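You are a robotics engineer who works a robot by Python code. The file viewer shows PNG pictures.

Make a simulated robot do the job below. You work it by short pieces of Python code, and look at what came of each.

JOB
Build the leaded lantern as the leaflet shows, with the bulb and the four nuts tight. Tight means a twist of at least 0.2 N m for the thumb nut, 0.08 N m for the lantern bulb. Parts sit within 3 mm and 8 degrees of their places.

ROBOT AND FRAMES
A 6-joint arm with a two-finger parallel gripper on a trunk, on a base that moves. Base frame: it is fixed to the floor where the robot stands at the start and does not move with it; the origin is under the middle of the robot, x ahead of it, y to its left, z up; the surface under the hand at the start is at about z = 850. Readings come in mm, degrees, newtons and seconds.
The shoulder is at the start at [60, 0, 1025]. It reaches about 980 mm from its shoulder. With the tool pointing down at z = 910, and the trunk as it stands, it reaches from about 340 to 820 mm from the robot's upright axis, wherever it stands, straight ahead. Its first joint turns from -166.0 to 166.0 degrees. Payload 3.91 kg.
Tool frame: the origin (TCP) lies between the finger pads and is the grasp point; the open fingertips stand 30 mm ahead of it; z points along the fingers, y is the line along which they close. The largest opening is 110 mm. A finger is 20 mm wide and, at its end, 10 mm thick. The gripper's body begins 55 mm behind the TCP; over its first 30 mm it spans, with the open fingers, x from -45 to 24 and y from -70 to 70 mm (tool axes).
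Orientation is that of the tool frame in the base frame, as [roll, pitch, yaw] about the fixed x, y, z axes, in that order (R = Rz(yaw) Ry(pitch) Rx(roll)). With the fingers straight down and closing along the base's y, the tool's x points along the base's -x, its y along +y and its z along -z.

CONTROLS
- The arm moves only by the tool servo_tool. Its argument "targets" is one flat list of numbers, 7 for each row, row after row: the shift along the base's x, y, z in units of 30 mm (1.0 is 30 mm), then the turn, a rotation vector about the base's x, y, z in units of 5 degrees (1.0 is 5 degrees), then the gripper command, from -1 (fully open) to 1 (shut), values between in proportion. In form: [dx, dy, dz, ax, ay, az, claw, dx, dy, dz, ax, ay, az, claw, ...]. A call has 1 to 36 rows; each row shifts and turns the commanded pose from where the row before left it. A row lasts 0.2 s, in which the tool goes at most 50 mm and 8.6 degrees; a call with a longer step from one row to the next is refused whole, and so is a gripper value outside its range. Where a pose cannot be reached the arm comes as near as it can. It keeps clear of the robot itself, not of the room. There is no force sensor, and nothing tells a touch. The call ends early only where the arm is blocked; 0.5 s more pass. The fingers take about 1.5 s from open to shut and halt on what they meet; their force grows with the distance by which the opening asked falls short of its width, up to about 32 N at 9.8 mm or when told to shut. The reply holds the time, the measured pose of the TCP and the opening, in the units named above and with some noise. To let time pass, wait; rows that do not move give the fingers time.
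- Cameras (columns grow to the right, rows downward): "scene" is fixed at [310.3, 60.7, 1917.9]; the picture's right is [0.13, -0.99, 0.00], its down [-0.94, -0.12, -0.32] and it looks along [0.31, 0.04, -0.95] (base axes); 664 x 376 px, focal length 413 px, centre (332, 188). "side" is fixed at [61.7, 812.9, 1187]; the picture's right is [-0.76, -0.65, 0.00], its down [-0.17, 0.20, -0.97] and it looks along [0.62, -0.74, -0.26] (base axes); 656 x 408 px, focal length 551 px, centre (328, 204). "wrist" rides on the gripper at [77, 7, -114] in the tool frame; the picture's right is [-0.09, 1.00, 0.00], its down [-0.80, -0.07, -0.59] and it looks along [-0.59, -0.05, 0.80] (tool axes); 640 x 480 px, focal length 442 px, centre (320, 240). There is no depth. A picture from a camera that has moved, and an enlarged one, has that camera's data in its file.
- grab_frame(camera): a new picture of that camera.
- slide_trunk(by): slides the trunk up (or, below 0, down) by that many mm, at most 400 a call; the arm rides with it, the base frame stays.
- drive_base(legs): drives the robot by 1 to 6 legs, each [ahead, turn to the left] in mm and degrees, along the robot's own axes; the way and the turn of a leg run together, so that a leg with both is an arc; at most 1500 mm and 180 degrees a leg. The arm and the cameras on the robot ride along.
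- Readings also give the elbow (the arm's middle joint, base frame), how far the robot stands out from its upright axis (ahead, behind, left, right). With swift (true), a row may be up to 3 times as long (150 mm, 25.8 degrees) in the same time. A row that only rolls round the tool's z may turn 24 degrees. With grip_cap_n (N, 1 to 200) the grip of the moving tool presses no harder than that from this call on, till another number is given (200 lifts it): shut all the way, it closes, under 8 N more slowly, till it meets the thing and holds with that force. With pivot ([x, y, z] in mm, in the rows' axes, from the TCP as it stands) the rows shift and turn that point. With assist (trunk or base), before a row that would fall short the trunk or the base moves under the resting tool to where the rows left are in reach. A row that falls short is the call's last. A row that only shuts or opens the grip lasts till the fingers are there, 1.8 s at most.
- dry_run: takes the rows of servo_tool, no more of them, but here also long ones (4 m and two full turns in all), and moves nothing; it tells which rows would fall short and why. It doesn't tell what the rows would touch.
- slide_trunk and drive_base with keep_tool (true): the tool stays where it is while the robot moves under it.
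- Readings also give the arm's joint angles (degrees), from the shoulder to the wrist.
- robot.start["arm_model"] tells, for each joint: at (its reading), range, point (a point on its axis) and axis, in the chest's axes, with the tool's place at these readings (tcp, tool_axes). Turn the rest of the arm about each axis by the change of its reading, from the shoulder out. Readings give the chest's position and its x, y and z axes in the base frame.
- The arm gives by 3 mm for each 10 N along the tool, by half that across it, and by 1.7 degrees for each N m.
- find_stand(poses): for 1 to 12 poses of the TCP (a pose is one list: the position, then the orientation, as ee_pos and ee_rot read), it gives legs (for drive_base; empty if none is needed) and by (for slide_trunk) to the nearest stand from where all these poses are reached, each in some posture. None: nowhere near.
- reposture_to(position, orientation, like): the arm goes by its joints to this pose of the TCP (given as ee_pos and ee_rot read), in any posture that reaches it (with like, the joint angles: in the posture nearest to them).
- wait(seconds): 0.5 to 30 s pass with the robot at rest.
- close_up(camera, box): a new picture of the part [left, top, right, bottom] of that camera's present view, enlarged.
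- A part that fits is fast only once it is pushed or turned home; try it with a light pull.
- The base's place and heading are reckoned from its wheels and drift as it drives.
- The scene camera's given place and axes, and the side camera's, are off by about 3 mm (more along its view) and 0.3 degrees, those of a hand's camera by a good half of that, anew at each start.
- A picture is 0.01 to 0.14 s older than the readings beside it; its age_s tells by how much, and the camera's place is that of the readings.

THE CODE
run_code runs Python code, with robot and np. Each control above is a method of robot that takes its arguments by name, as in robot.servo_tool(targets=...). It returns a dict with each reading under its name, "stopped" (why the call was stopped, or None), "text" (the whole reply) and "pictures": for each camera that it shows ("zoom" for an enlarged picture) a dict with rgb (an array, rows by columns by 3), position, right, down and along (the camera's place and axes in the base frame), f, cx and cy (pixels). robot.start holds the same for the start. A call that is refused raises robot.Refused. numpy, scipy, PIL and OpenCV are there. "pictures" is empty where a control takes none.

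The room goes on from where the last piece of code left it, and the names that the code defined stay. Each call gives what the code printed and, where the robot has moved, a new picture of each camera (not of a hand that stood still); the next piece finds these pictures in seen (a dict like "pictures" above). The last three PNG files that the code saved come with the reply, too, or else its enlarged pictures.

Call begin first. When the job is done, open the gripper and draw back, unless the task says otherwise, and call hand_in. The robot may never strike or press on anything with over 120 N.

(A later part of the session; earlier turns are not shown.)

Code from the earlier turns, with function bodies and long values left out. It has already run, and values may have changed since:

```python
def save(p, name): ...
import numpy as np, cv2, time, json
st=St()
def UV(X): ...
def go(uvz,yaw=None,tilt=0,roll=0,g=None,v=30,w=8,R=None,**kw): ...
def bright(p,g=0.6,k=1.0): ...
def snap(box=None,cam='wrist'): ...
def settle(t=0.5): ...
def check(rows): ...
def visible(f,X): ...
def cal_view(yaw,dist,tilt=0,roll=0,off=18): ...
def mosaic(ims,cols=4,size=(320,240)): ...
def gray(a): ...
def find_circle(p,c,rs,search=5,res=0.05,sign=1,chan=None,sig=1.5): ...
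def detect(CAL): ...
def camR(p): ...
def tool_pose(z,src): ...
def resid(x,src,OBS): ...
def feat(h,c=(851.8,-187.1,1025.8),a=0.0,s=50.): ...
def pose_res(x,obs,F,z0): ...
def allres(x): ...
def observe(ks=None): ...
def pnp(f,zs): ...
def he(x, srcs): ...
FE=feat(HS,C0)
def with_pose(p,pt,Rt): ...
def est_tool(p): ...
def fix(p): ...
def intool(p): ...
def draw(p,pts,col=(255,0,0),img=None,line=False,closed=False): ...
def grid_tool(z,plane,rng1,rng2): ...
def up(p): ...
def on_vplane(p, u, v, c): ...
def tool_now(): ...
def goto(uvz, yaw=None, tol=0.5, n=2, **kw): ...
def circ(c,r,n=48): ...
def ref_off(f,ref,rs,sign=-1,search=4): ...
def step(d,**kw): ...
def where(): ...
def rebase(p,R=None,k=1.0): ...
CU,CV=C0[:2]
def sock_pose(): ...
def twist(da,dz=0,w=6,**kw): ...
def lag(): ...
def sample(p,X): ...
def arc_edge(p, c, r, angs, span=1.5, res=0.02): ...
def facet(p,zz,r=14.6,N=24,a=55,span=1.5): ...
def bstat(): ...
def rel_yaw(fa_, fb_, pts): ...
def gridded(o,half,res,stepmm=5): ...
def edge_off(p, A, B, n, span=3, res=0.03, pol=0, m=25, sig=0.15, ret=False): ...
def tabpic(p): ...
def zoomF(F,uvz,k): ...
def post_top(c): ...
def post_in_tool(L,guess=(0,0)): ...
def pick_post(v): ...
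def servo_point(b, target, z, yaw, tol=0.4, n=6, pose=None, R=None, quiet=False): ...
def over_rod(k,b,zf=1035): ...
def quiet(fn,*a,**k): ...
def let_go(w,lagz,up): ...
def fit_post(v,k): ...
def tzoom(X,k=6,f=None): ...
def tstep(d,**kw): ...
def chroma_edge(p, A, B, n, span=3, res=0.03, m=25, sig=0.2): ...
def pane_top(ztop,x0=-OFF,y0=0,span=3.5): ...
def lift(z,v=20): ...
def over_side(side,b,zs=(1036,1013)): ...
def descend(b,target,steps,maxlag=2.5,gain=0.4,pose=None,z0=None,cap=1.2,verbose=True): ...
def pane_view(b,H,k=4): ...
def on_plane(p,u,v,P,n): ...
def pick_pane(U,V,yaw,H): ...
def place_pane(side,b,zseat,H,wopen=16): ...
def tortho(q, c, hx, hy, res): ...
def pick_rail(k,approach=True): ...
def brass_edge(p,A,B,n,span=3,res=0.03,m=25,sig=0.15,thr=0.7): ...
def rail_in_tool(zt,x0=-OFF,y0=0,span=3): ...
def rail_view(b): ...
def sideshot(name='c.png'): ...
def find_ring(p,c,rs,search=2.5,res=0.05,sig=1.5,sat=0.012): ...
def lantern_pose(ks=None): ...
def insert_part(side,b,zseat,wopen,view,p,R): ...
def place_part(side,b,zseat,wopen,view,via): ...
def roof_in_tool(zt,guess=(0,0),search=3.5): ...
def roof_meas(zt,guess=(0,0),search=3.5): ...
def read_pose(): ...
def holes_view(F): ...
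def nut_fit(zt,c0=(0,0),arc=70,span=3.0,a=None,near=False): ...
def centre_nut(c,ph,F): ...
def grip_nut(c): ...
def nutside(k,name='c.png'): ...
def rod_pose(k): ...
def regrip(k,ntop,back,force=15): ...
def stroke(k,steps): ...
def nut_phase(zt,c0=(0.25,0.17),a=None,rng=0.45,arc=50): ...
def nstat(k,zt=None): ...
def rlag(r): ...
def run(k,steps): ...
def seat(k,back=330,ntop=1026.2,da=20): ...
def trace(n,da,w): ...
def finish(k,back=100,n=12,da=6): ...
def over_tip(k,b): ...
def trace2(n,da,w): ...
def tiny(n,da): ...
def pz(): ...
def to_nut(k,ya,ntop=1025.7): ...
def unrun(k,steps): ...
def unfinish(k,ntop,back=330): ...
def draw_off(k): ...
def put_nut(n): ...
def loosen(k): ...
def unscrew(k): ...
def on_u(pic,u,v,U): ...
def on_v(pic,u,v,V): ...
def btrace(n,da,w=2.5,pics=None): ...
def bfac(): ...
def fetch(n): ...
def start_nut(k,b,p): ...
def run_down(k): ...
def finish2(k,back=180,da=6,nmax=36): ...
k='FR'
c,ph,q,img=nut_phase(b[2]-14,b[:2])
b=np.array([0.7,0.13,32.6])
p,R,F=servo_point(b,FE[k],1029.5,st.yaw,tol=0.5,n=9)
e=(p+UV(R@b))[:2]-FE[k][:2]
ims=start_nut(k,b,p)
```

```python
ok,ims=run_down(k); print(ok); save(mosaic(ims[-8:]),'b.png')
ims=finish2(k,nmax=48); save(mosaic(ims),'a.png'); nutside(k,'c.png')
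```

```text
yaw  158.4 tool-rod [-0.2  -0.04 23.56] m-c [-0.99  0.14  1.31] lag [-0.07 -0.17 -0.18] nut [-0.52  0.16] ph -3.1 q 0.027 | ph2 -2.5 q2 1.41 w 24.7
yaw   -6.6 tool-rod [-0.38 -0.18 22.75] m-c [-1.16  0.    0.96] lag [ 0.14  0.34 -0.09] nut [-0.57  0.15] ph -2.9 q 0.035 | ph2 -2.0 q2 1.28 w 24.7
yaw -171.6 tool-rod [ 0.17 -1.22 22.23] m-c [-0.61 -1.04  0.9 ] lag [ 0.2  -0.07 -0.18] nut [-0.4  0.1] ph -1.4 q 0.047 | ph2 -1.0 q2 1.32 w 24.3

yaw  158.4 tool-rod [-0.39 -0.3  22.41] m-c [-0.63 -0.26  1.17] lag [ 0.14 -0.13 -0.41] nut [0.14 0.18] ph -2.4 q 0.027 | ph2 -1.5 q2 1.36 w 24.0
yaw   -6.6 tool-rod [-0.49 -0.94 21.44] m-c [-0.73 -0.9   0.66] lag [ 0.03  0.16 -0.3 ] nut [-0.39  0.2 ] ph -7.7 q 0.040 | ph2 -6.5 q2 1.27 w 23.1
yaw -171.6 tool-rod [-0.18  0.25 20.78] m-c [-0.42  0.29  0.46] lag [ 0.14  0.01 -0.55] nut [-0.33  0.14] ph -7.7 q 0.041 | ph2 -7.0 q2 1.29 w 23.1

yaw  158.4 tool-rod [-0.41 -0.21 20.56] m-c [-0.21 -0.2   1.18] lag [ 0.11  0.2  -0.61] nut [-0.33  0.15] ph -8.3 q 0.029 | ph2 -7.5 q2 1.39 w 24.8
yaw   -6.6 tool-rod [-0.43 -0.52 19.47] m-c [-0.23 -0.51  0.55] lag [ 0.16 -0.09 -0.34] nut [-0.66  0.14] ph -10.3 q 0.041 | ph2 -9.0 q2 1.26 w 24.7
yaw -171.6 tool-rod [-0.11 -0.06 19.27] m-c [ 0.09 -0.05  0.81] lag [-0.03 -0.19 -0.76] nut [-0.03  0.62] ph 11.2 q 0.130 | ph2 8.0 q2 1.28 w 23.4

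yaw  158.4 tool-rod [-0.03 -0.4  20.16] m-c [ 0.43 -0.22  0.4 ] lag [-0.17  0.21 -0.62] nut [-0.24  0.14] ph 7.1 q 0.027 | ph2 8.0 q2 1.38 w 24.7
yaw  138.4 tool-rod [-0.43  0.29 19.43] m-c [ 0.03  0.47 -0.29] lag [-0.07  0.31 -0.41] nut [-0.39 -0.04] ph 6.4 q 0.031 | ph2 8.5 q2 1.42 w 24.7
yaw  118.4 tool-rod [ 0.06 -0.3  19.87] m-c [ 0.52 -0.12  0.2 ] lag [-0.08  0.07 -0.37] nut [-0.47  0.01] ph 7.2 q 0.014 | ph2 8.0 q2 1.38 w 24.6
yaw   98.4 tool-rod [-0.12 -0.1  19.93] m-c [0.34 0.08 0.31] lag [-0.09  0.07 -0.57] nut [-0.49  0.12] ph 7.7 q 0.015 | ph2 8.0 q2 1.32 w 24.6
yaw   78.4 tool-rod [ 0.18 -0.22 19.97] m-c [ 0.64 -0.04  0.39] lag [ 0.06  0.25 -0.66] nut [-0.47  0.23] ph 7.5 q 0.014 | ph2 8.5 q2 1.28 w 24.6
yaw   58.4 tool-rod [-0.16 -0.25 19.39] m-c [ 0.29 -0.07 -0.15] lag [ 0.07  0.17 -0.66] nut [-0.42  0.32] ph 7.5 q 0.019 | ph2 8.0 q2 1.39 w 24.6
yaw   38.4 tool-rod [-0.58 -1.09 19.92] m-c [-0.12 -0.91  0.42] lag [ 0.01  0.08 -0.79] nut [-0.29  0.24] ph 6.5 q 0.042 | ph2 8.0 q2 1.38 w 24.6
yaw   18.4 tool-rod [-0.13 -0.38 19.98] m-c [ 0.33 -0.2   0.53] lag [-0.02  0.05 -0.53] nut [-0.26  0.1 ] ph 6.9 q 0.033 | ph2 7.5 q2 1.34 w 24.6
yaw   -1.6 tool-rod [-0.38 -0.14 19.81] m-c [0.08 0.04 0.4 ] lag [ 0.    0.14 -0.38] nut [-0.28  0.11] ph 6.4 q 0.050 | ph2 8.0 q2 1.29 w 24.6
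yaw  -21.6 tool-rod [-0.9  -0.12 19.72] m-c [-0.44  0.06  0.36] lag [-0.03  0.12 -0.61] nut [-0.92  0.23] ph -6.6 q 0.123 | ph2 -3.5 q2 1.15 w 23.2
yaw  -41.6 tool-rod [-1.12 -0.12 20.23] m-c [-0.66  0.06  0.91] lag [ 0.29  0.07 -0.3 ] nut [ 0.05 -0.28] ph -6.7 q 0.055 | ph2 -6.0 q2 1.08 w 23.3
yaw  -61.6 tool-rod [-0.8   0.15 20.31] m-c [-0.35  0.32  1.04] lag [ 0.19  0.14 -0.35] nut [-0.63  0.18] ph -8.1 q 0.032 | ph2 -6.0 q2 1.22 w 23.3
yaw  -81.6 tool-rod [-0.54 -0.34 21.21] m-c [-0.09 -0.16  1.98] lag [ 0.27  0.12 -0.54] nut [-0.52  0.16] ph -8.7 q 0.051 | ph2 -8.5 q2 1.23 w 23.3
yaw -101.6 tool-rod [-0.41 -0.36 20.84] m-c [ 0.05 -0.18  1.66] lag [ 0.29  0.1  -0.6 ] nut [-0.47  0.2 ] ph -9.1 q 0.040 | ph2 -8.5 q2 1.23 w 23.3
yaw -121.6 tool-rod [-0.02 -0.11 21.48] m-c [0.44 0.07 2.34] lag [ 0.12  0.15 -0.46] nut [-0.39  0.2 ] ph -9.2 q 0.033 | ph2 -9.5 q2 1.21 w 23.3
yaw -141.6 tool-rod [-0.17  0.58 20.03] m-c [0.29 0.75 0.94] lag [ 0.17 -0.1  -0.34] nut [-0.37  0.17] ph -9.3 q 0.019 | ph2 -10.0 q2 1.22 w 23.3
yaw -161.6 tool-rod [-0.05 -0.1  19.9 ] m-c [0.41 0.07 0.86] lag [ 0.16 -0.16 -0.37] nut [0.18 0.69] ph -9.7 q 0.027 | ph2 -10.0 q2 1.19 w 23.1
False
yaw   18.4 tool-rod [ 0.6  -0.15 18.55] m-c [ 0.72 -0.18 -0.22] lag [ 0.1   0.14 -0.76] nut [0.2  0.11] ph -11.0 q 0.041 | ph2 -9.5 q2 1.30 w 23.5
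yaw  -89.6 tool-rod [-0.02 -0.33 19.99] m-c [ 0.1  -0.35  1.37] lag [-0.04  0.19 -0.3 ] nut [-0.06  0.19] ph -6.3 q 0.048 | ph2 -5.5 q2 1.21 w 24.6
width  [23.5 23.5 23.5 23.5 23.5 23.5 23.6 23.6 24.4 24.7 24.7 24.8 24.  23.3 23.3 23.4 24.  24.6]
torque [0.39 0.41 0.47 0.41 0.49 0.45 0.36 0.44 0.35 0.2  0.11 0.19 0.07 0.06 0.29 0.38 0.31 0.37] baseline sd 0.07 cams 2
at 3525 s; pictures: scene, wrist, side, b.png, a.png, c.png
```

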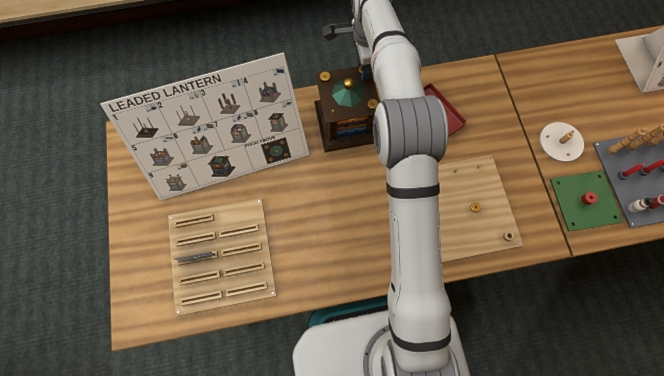

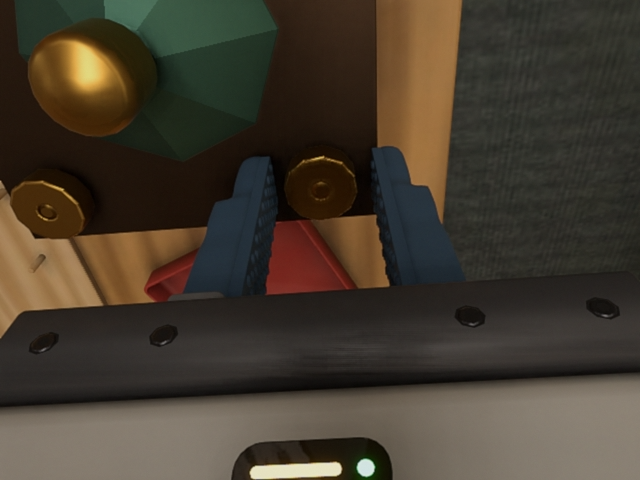

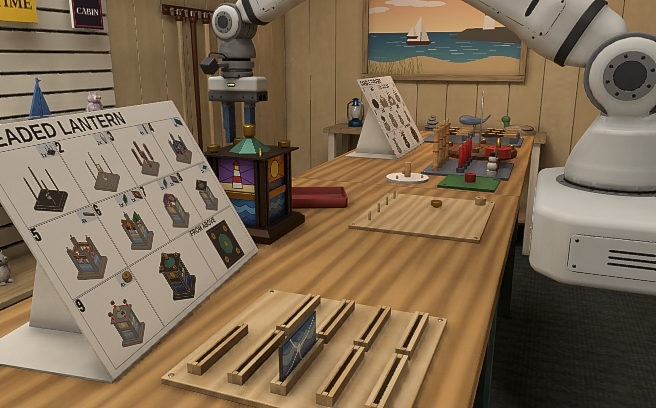

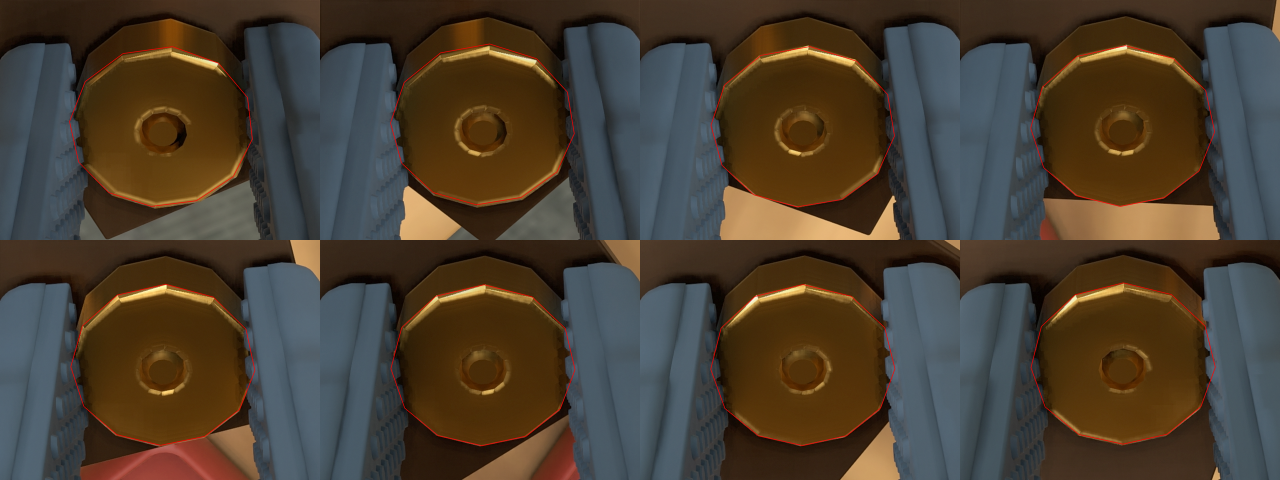

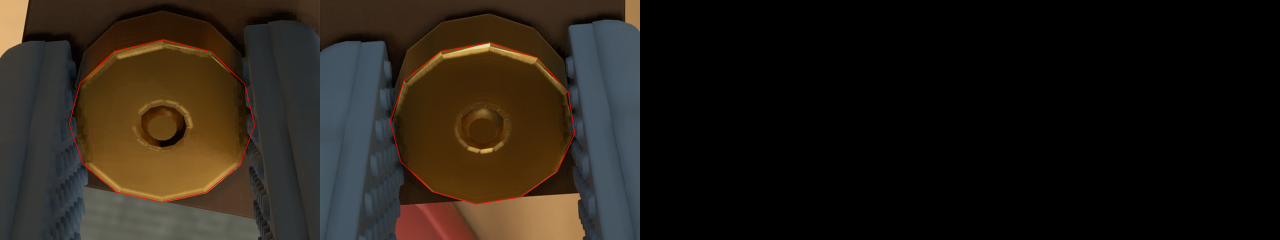

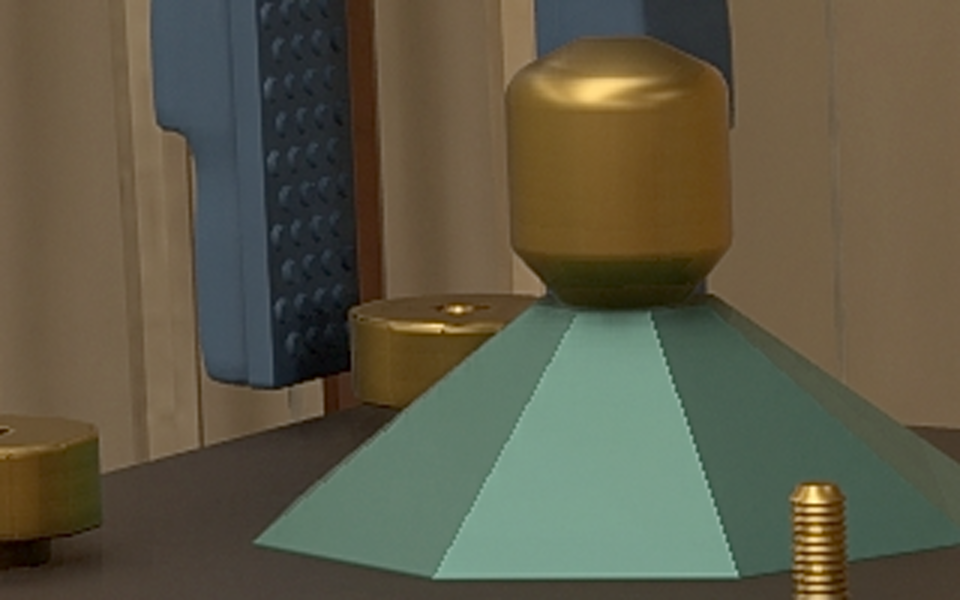

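```python
k='NL'; b,img=fetch('n4'); save(img,'b.png'); print(b)
p,R,F=over_tip(k,b); nutside(k,'c.png'); c,ph,q,img=nut_phase(b[2]-14,b[:2]); print(c,ph,q); save(img,'a.png')
```

```text
[-1.81 -0.4  55.31] 8.96584970310844 0.01487460698676557
  nut [-0.42  0.28 20.15] ph -0.7 q 0.013
  nut [-0.41  0.27 20.2 ] ph -0.8 q 0.014
  nut [ 1.08 -0.03 19.42] ph -0.8 q 0.021
  nut [-0.21 -0.06 20.77] ph -0.7 q 0.015
  held nut [-0.13  0.13 20.55] ph -0.7 q 0.016 w 24.4
[ 0.2   0.13 33.95]
  pnp [('NL', 0.88), ('NR', 0.99)] res 0.01 true [ 800.52 -136.93 1089.43] read [ 800.16 -137.34 1089.26] true-cmd [-0.25  2.29 -0.52] [-0.06  0.22 -0.33]
  pnp [('NR', 0.98)] res 0.00 true [ 799.93 -139.85 1064.14] read [ 800.05 -139.64 1064.01] true-cmd [-0.83 -0.64  0.19] [-0.16 -0.15  0.05]
   point [ 800.18 -140.12 1030.19] err [-0.75 -0.73  0.69]
  pnp [('NR', 0.98)] res 0.00 true [ 801.07 -139.19 1062.3 ] read [ 800.96 -139.17 1062.35] true-cmd [-0.33 -0.61 -1.06] [-0.2  -0.23  0.13]
   point [ 801.37 -139.48 1028.35] err [ 0.44 -0.1  -1.15]
[0.35 0.13] -0.5 1.3678364164514851
at 3559 s; pictures: scene, wrist, side, b.png, c.png, a.png
```

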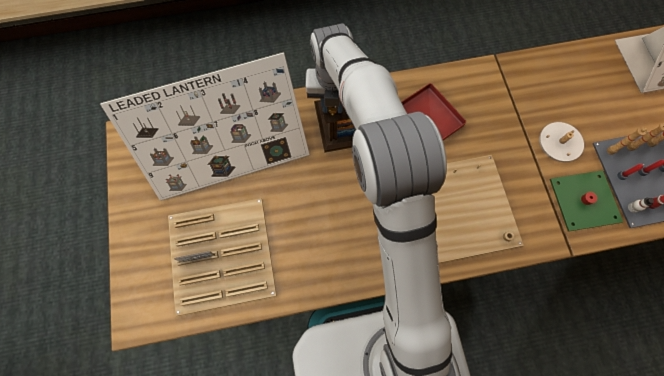

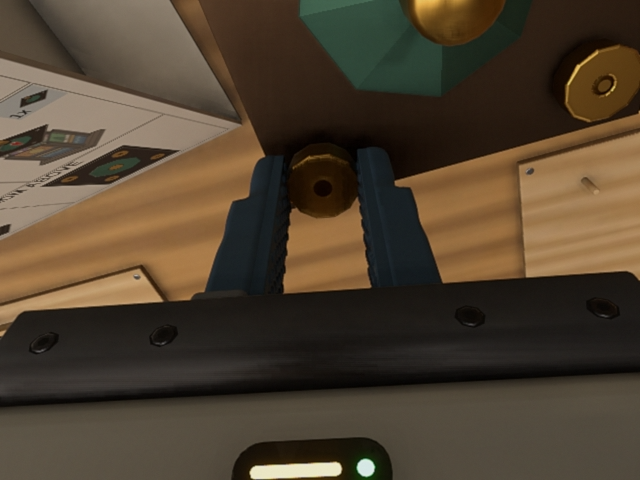

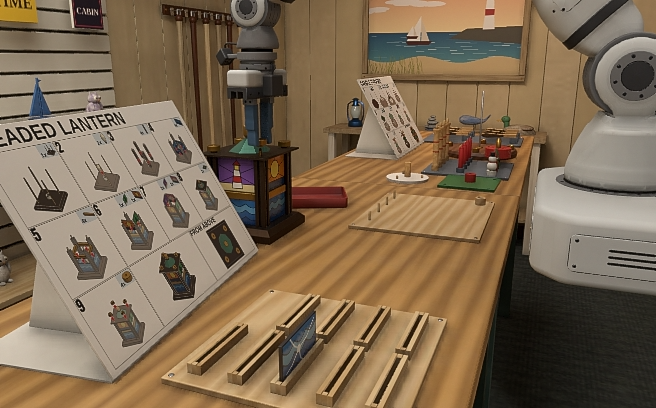

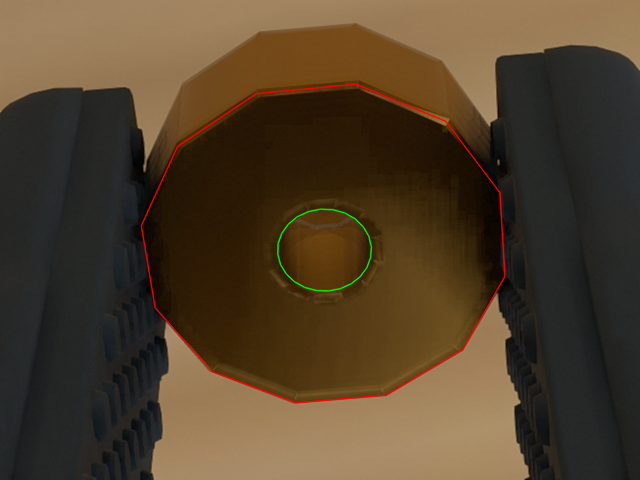

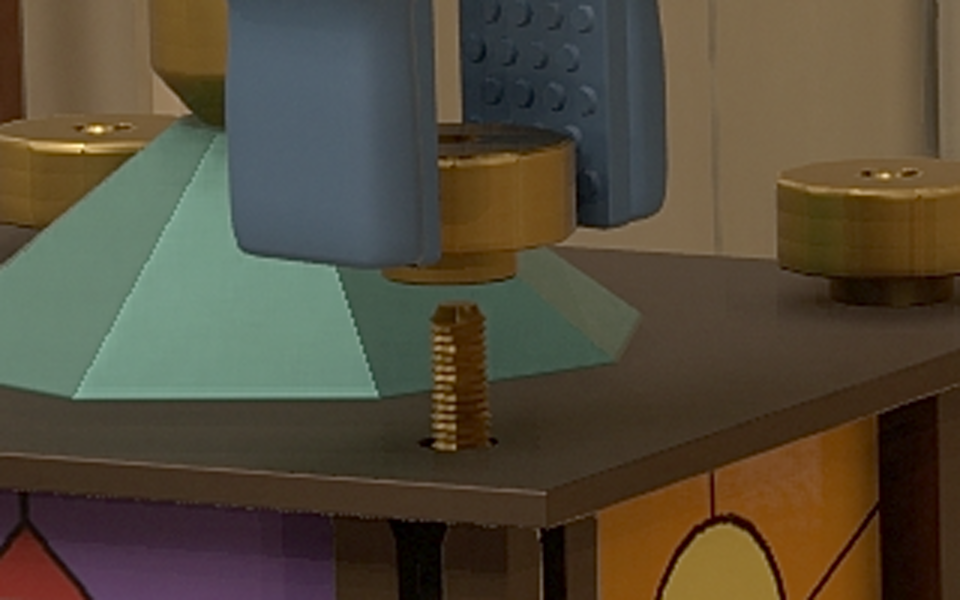

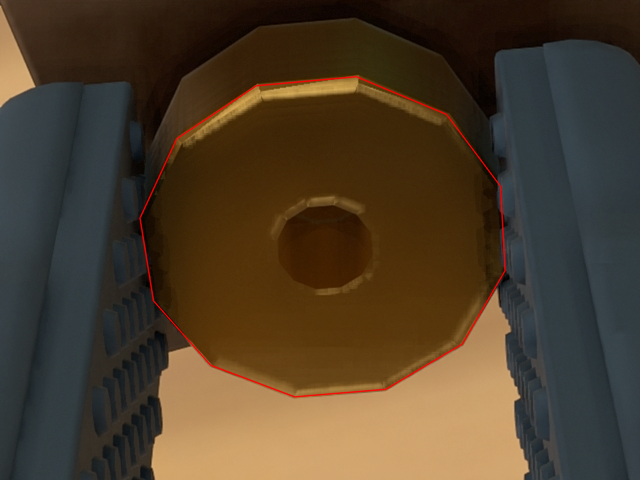

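```python
b=np.array([0.75,0.13,33.1]); p,R,F=servo_point(b,FE[k],1029.5,st.yaw,tol=0.5,n=9); e=(p+UV(R@b))[:2]-FE[k][:2]; assert np.hypot(*e)<0.9
ims=start_nut(k,b,p); save(mosaic(ims,2,(640,480)),'a.png'); nutside(k,'c.png')
```

```text
pnp [('NR', 0.98)] res 0.00 true [ 801.04 -139.19 1062.39] read [ 801.   -139.18 1062.4 ] true-cmd [-0.36 -0.61 -0.98] [-0.2  -0.23  0.13]
   point [ 801.87 -139.6  1029.29] err [ 0.95 -0.22 -0.21]
  pnp [('NR', 0.98)] res 0.00 true [ 800.71 -138.63 1063.76] read [ 800.72 -138.71 1063.78] true-cmd [ 0.11 -0.23  0.22] [-0.13 -0.18  0.08]
   point [ 801.51 -139.   1030.66] err [0.59 0.38 1.16]
  pnp [('NR', 0.98)] res 0.00 true [ 799.66 -139.53 1062.29] read [ 799.87 -139.46 1062.16] true-cmd [-0.44 -0.8  -0.26] [-0.16 -0.18  0.11]
   point [ 800.47 -139.92 1029.19] err [-0.46 -0.54 -0.31]
  pnp [('NR', 0.98)] res 0.00 true [ 799.79 -139.62 1062.46] read [ 800.01 -139.08 1062.15] true-cmd [-0.7  -1.34 -0.36] [-0.2  -0.18  0.13]
   point [ 800.59 -140.03 1029.36] err [-0.34 -0.64 -0.14]
  pnp [('NR', 0.98)] res 0.00 true [ 800.74 -138.41 1063.2 ] read [ 800.66 -138.62 1063.32] true-cmd [-0.03 -0.68  0.27] [-0.14 -0.19  0.11]
   point [ 801.56 -138.79 1030.1 ] err [0.63 0.6  0.6 ]
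  pnp [('NR', 0.98)] res 0.00 true [ 800.4  -138.73 1062.85] read [ 800.9  -138.84 1062.64] true-cmd [ 0.15 -0.5   0.42] [-0.17 -0.17  0.07]
   point [ 801.19 -139.13 1029.75] err [0.27 0.26 0.25]
   z 1027.3 err [ 0.15 -0.01] lag 0.1 true-cmd [-0.01 -0.8 ] rot [-0.12 -0.25  0.11] 1
   z 1026.0 err [ 0.24 -0.87] lag 0.3 true-cmd [ 0.11 -1.67] rot [-0.09 -0.2   0.11] 1
   z 1024.6 err [-0.06 -0.43] lag 0.5 true-cmd [-0.19 -1.46] rot [-0.15 -0.19  0.08] 1
   z 1022.6 err [-0.3  -0.02] lag -0.0 true-cmd [-0.44 -1.18] rot [-0.14 -0.2   0.08] 1
   z 1021.5 err [-0.04  0.22] lag 0.3 true-cmd [-0.14 -0.92] rot [-0.18 -0.16  0.15] 1
   z 1019.7 err [-1.07  0.22] lag 0.0 true-cmd [-1.18 -0.96] rot [-0.11 -0.15  0.15] 1
   z 1016.6 err [-0.04 -0.69] lag -1.5 true-cmd [-0.52 -1.77] rot [-0.27 -0.24 -0.23] 2
   z 1017.0 err [-0.38  0.09] lag 0.4 true-cmd [-0.76 -1.3 ] rot [-0.1  -0.08  0.14] 2
   z 1017.0 err [-0.34  0.09] lag 1.9 true-cmd [-0.77 -1.29] rot [-0.12 -0.15  0.17] 2
   resistance
yaw  167.0 tool-rod [-1.38 -0.34 23.81] m-c [-1.02 -2.08  2.23] lag [-0.28 -0.12  0.1 ] nut [1.73 0.24] ph -10.2 q 0.162 | ph2 14.0 q2 1.06 w 23.5
yaw  127.0 tool-rod [-0.45  0.39 23.77] m-c [-0.09 -1.36  2.3 ] lag [-0.15  0.07  0.09] nut [1.47 0.02] ph -11.2 q 0.058 | ph2 -8.0 q2 1.35 w 23.5
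yaw   57.0 tool-rod [ 0.62  1.04 22.31] m-c [ 0.98 -0.71  1.03] lag [ 0.1  -0.13 -0.09] nut [1.56 0.18] ph -10.3 q 0.026 | ph2 -8.5 q2 1.41 w 23.5
yaw  -53.0 tool-rod [ 0.66 -0.57 23.59] m-c [ 1.03 -2.32  2.62] lag [-0.14 -0.25 -0.33] nut [1.36 0.22] ph -9.6 q 0.029 | ph2 -8.0 q2 1.33 w 23.5
yaw -163.0 tool-rod [-0.95 -0.18 21.41] m-c [-0.58 -1.93  0.74] lag [-0.14  0.07 -0.22] nut [1.53 0.75] ph -8.7 q 0.027 | ph2 -9.5 q2 1.18 w 23.5
at 3587 s; pictures: scene, wrist, side, b.png, a.png, c.png
```

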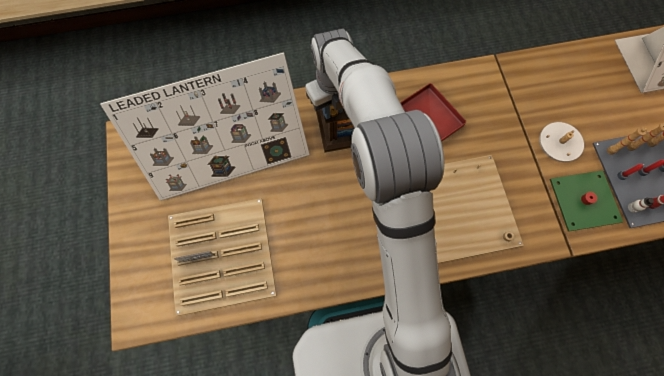

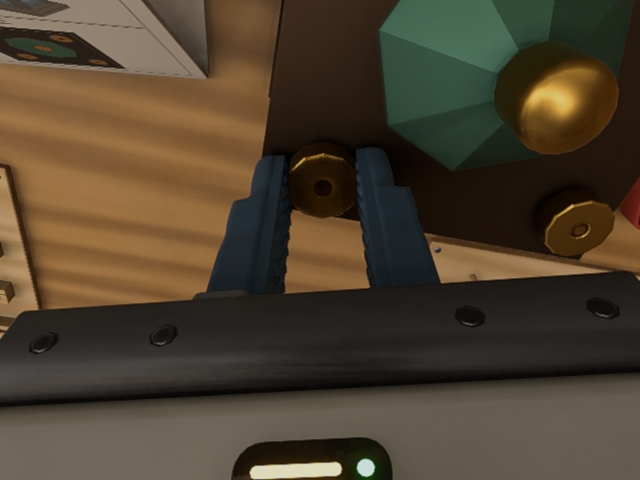

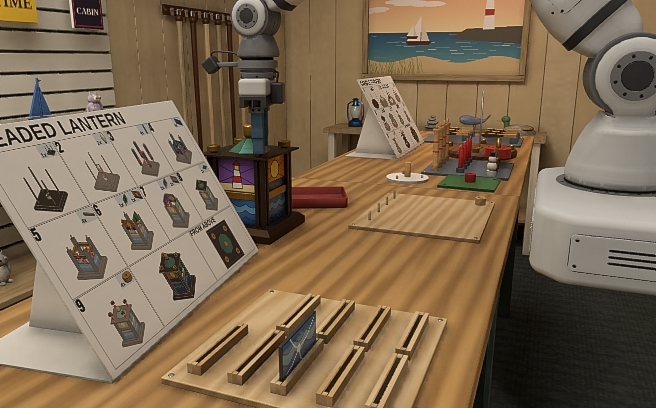

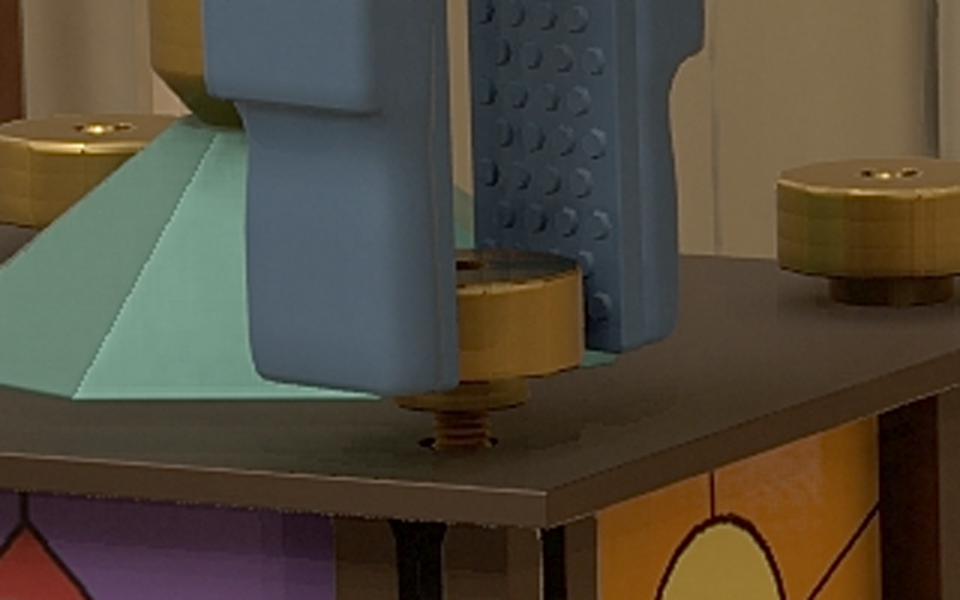

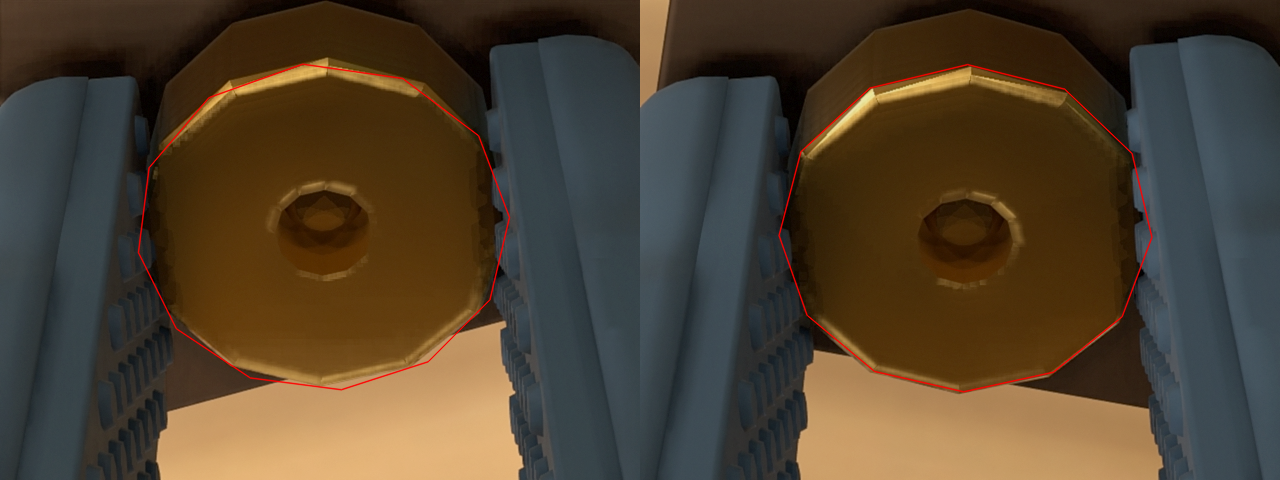

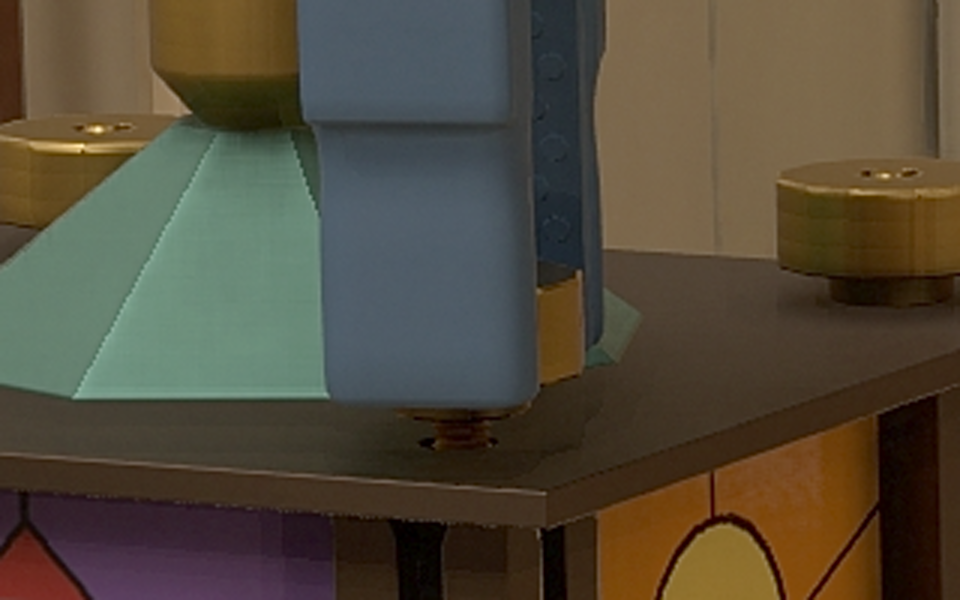

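```python
ok,ims=run_down(k); print(ok); save(mosaic(ims[-8:]),'b.png'); nutside(k,'c.png')
```

```text
yaw  167.0 tool-rod [ 0.18  0.18 21.91] m-c [ 0.25 -0.25  0.01] lag [ 0.14  0.09 -0.15] nut [0.21 0.2 ] ph -9.3 q 0.067 | ph2 -8.0 q2 1.32 w 24.8
yaw    2.0 tool-rod [ 1.15 -0.2  22.43] m-c [ 1.22 -0.63  0.98] lag [ 0.    0.05 -0.3 ] nut [0.34 0.15] ph -10.2 q 0.020 | ph2 -9.5 q2 1.33 w 24.7
yaw -163.0 tool-rod [ 0.36  0.21 22.75] m-c [ 0.43 -0.23  1.76] lag [ 0.14 -0.13 -0.42] nut [-0.19  0.02] ph 7.2 q 0.020 | ph2 8.5 q2 1.28 w 23.2

yaw  167.0 tool-rod [ 0.57  0.05 22.91] m-c [ 0.61 -0.03  1.56] lag [-0.21 -0.05 -0.29] nut [-0.72  0.13] ph 6.7 q 0.113 | ph2 7.5 q2 1.23 w 24.9
yaw    2.0 tool-rod [-0.31 -2.04 21.31] m-c [-0.27 -2.12  0.42] lag [ 0.06  0.19 -0.49] nut [-0.71  0.13] ph 7.0 q 0.022 | ph2 7.5 q2 1.33 w 24.9
yaw -163.0 tool-rod [ 0.25 -0.5  21.49] m-c [ 0.29 -0.58  1.05] lag [ 0.09 -0.31 -0.22] nut [-0.25  0.89] ph 6.6 q 0.049 | ph2 8.0 q2 1.16 w 24.6

yaw  167.0 tool-rod [ 0.86  0.51 19.82] m-c [0.73 0.21 0.35] lag [ 0.19  0.08 -0.26] nut [-0.8  -0.07] ph 4.3 q 0.108 | ph2 9.0 q2 1.16 w 25.0
yaw    2.0 tool-rod [ 0.5  -0.41 19.78] m-c [ 0.38 -0.71  0.76] lag [ 0.23  0.09 -0.47] nut [-0.64  0.11] ph 6.0 q 0.031 | ph2 7.0 q2 1.37 w 25.0
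yaw -163.0 tool-rod [-0.16  0.64 19.06] m-c [-0.29  0.34  0.51] lag [-0.05  0.14 -0.45] nut [-0.15  0.87] ph 7.2 q 0.089 | ph2 7.5 q2 1.23 w 25.0

yaw  167.0 tool-rod [ 0.6   0.33 19.08] m-c [0.59 0.29 0.21] lag [-0.27  0.03 -0.63] nut [-1.19 -0.12] ph 6.0 q 0.101 | ph2 6.0 q2 1.08 w 22.9
yaw  147.0 tool-rod [ 1.14  0.1  18.67] m-c [ 1.14  0.06 -0.17] lag [-0.19  0.13 -0.59] nut [-1.07  0.12] ph 1.1 q 0.174 | ph2 -12.5 q2 1.11 w 22.9
yaw  127.0 tool-rod [ 0.74 -0.29 19.17] m-c [ 0.74 -0.33  0.39] lag [-0.16  0.22 -0.31] nut [-1.08 -0.06] ph 5.2 q 0.048 | ph2 7.5 q2 1.36 w 22.9
slips after 40
True
at 3668 s; pictures: scene, wrist, side, b.png, c.png
```

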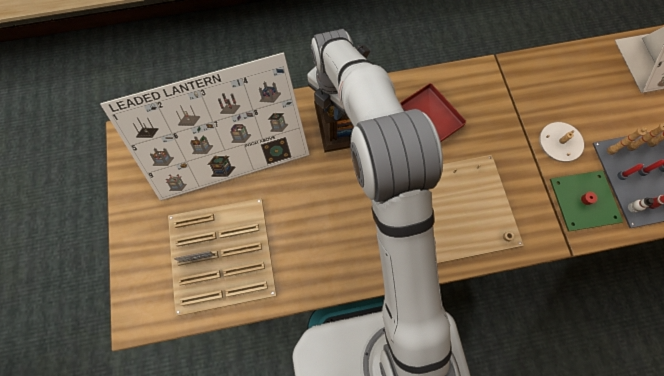

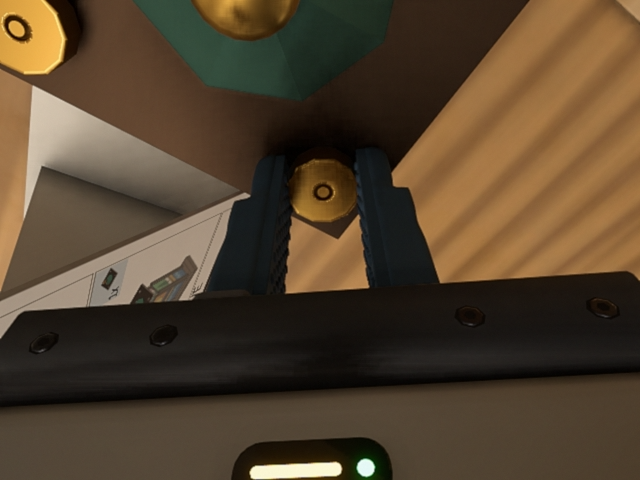

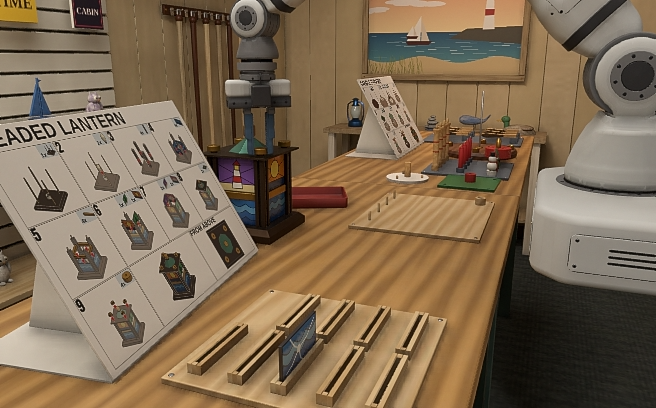

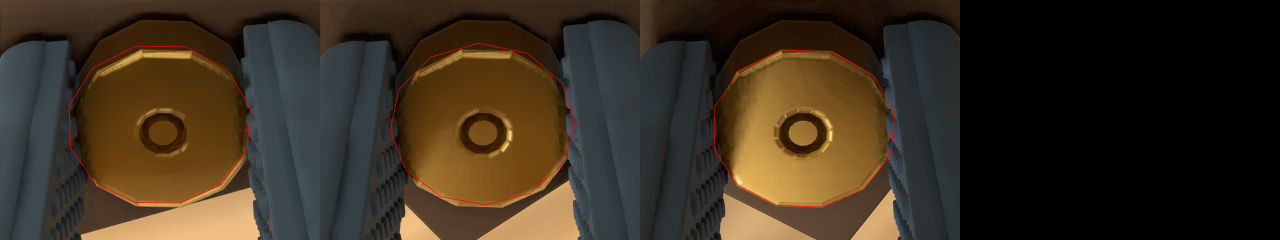

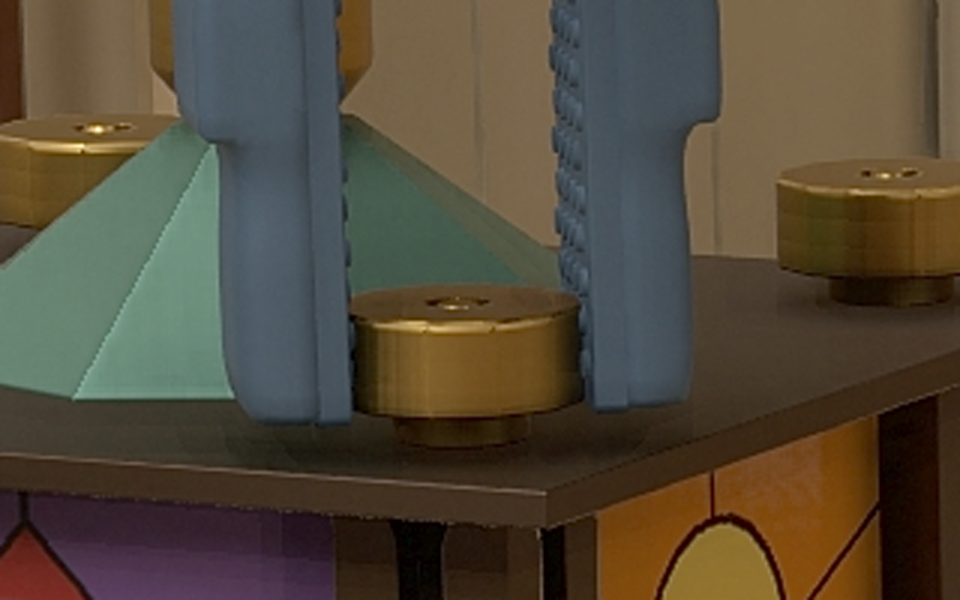

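```python
out=[]
while st.yaw-10>=-163.5:
    r=twist(-10,-10/360*0.8,w=5); r2=settle(); out.append((st.yaw,(rlag(r)+rlag(r2))/2,r2['gripper_width']))
    if r2['gripper_width']>24.2: break
print(np.array(out).T); p,ph,img=nstat(k); save(img,'b.png')
ims=finish2(k,back=180 if st.yaw<-20 else 90,nmax=48); save(mosaic(ims),'a.png'); nutside(k,'c.png')
```

```text
[[ 117.    107.     97.     87.     77.     67.     57.     47.     37.     27.     17.      7.     -3.    -13.    -23.    -33.    -43.    -53.    -63.    -73.    -83.    -93.   -103.   -113.
  -123.   -133.   -143.   -153.   -163.  ]
 [  -0.58   -0.48   -0.28   -0.58   -0.68   -0.58   -0.48   -0.38   -0.53   -0.43   -0.18   -0.18   -0.43   -0.08   -0.28   -0.38    0.17    0.02   -0.28   -0.08   -0.18    0.12   -0.08   -0.08
     0.12    0.22    0.22    0.02    0.22]
 [  22.9    22.9    22.9    22.9    22.9    22.9    22.9    22.9    22.9    22.9    22.9    22.9    22.9    22.9    22.9    22.9    22.9    22.9    22.9    22.9    22.9    22.9    22.9    22.9
    22.9    23.2    23.2    23.2    23.3 ]]
yaw -163.0 tool-rod [ 0.43  0.07 18.4 ] m-c [0.42 0.03 0.25] lag [ 0.08  0.03 -0.1 ] nut [-0.51  0.09] ph 3.7 q 0.025 | ph2 5.0 q2 1.21 w 23.3
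yaw   17.0 tool-rod [ 0.45 -0.43 18.36] m-c [ 0.7  -0.22 -0.69] lag [ 0.27  0.18 -0.33] nut [-0.1   0.13] ph 3.5 q 0.018 | ph2 4.5 q2 1.39 w 23.1
yaw  -43.0 tool-rod [ 1.93 -1.   19.02] m-c [ 2.18 -0.79  0.06] lag [-0.02  0.15  0.  ] nut [1.25 0.18] ph 12.3 q 0.033 | ph2 13.0 q2 1.29 w 24.4
width  [23.7 24.1 25.  24.9 24.5 24.4 23.4 23.3 23.8 24.4]
torque [ 0.43  0.28  0.23  0.2   0.26  0.03 -0.03  0.3   0.36  0.45] baseline sd 0.06 cams 2
at 3739 s; pictures: scene, wrist, side, b.png, a.png, c.png
```

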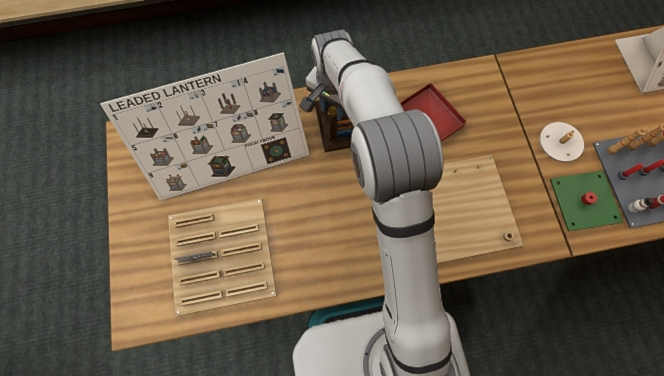

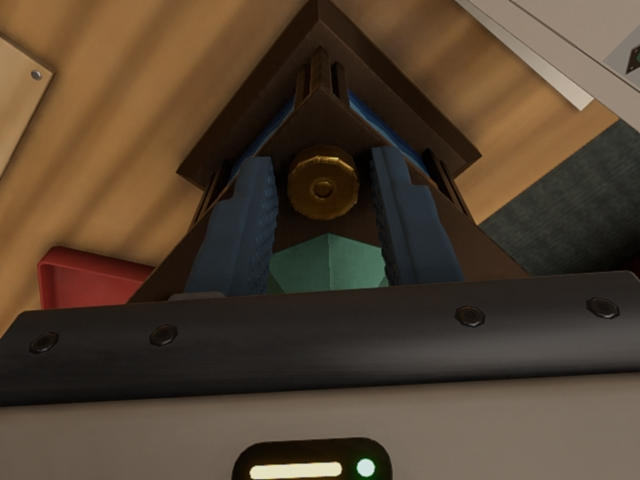

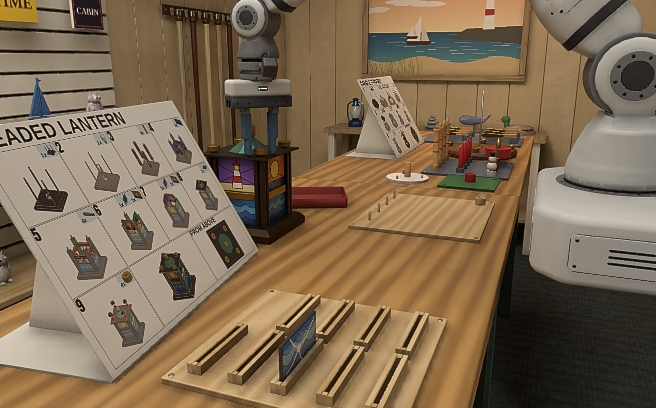

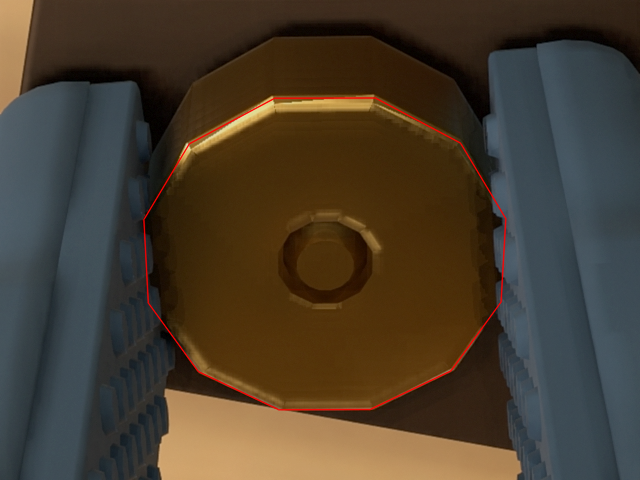

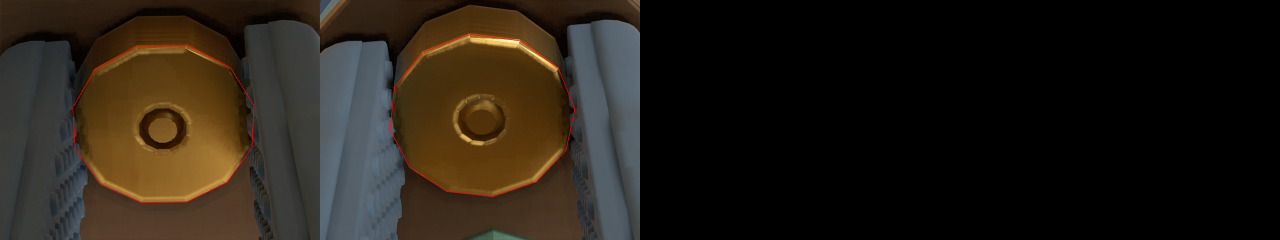

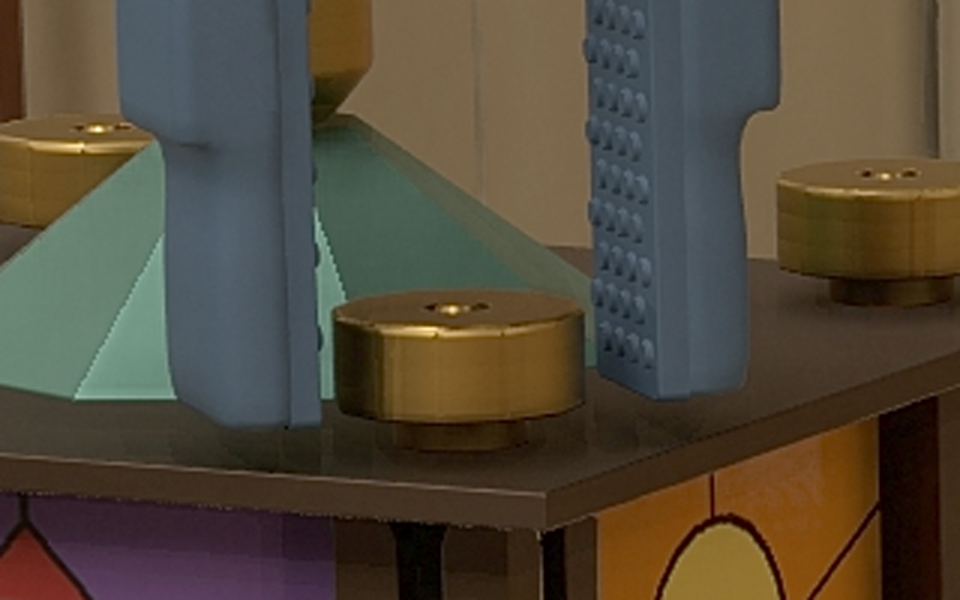

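```python
for k in ('FL','NR','FR'):
    u=UV(st.pos); go([u[0],u[1],u[2]+22],v=8); go([u[0],u[1],1130],v=20)
    print('==',k); quiet(to_nut,k,0); ims=finish2(k,back=45,nmax=30)
save(mosaic(ims),'a.png')
```

```text
== FL
yaw   45.0 tool-rod [ 0.56 -0.46 19.81] m-c [ 0.04 -0.64  1.01] lag [-0.15  0.06 -0.62] nut [-0.08  0.25] ph 9.8 q 0.022 | ph2 11.5 q2 1.30 w 23.5
yaw  -21.0 tool-rod [ 0.73 -1.11 19.25] m-c [ 0.21 -1.28  0.54] lag [-0.08  0.3   0.18] nut [-0.26  1.07] ph 8.7 q 0.087 | ph2 7.5 q2 1.29 w 24.7
width  [23.2 23.9 24.3 25.1 25.1 24.3 23.8 23.  23.1 24.1 24.7]
torque [ 0.28  0.52  0.37  0.32  0.26 -0.01  0.08  0.06  0.59  0.56  0.35] baseline sd 0.06 cams 2
== NR
yaw   45.0 tool-rod [ 1.41  0.15 17.6 ] m-c [ 1.21 -0.   -2.09] lag [ 0.01  0.08 -0.22] nut [0.26 0.21] ph -11.4 q 0.042 | ph2 -11.0 q2 1.45 w 23.6
yaw   -9.0 tool-rod [ 0.45 -0.74 17.99] m-c [ 0.24 -0.89 -1.63] lag [-0.02  0.18  0.11] nut [0.15 0.13] ph -5.2 q 0.028 | ph2 -4.0 q2 1.31 w 24.4
width  [24.1 24.6 24.7 25.  24.4 23.8 23.1 23.8 24.4]
torque [ 0.41  0.32  0.13  0.07 -0.   -0.07  0.34  0.45  0.29] baseline sd 0.08 cams 2
== FR
yaw   45.0 tool-rod [ 0.36 -0.41 17.51] m-c [ 0.24 -1.12 -1.38] lag [ 0.01  0.03 -0.28] nut [0.16 0.29] ph 8.0 q 0.018 | ph2 9.0 q2 1.38 w 24.4
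yaw  -51.0 tool-rod [-0.91  0.82 19.78] m-c [-1.04  0.11  1.02] lag [-0.02  0.26  0.09] nut [-0.29 -0.46] ph 9.7 q 0.023 | ph2 8.5 q2 1.13 w 24.4
width  [25.1 25.1 24.7 24.  23.3 23.3 23.9 24.8 24.8 24.8 24.5 24.1 23.5 23.5 23.8 24.4]
torque [ 0.39  0.18  0.23  0.17  0.02  0.42  0.33  0.35  0.2   0.23  0.16 -0.02  0.12  0.38  0.32  0.31] baseline sd 0.06 cams 2
at 3886 s; pictures: scene, wrist, side, a.png
```

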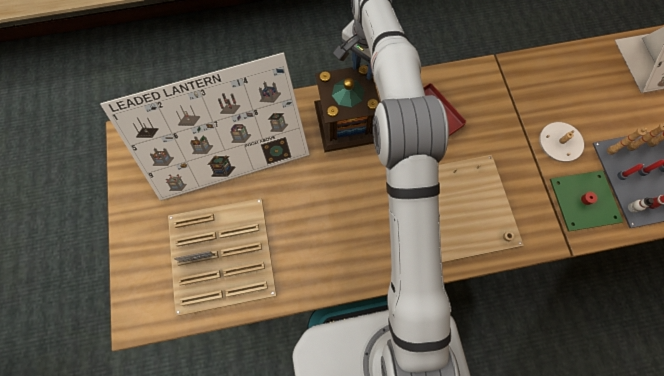

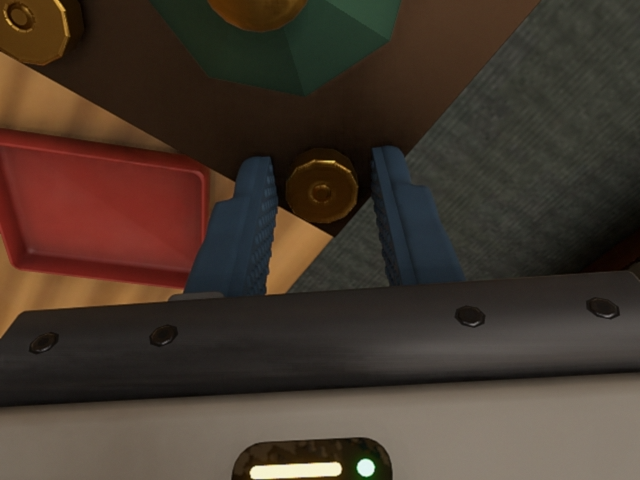

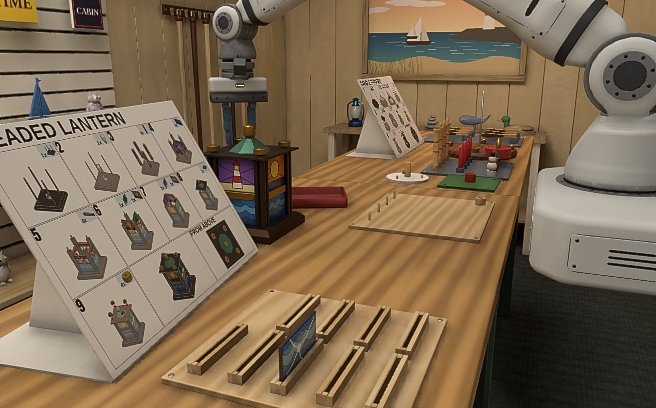

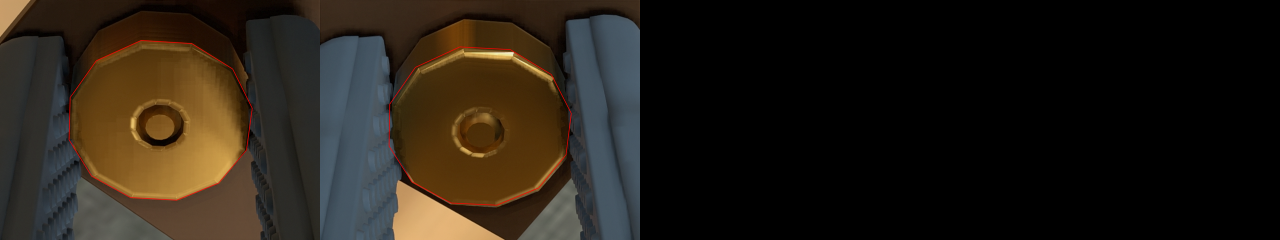

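```python
u=UV(st.pos); go([u[0],u[1],u[2]+22],v=8); go([u[0],u[1],1140],v=20)
go([CU+5,CV,1140],45,g=-1); p,R,F=lantern_pose(); top=bright(snap(),.8)
go([760,-260,1140],30); go([690,-330,1090],35,tilt=-12); settle(); v1=bright(snap(),.8)
go([620,-300,1140],0); go([560,-330,1140],0); settle()
save(np.hstack([top,v1]),'a.png')
sb=snap([185,110,325,250],'side'); im1=cv2.resize(bright(sb,.7),None,fx=1.5,fy=1.5); ss=snap([295,55,405,160],'scene'); im2=cv2.resize(bright(ss,.7),(1080,612)); save(np.vstack([cv2.resize(im1,(1080,672)),im2]),'c.png')
save(np.vstack([np.hstack([robot.start['pictures']['scene']['rgb'],snap(cam='scene')['rgb']]),np.hstack([cv2.resize(robot.start['pictures']['side']['rgb'],(664,413)),cv2.resize(snap(cam='side')['rgb'],(664,413))])]),'b.png'); print(st.last['text'])
```

```text
pnp [('NL', 0.99), ('FL', 0.99), ('FR', 0.99)] res 0.01 true [ 855.41 -188.81 1140.71] read [ 855.59 -188.82 1140.71] true-cmd [-0.52  0.57  0.71] [-0.18  0.27  0.09]
time: 3898.4
ee_pos: [636.1, -130.5, 1140.8]
ee_rot: [180.0, -0.2, -161.2]
gripper_width: 109.8
joint angles: [25.0, 5.6, 0.0, 124.8, -0.1, 49.7, -24.8]
elbow: [334.8, -98.4, 1558.3]
trunk travel left (down, up): [-588.0, 22.0]
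robot x, y, heading: [195.5, -109.4, 19.1]
stands out: [464.0, 260.0, 263.0, 263.0]
chest position: [199.1, -111.0, 1161.4]
chest axes: [[0.9452, 0.3265, -0.0002], [-0.3265, 0.9452, 0.0], [0.0001, 0.0, 1.0]]
at 3898 s; pictures: scene, wrist, side, a.png, c.png, b.png
```

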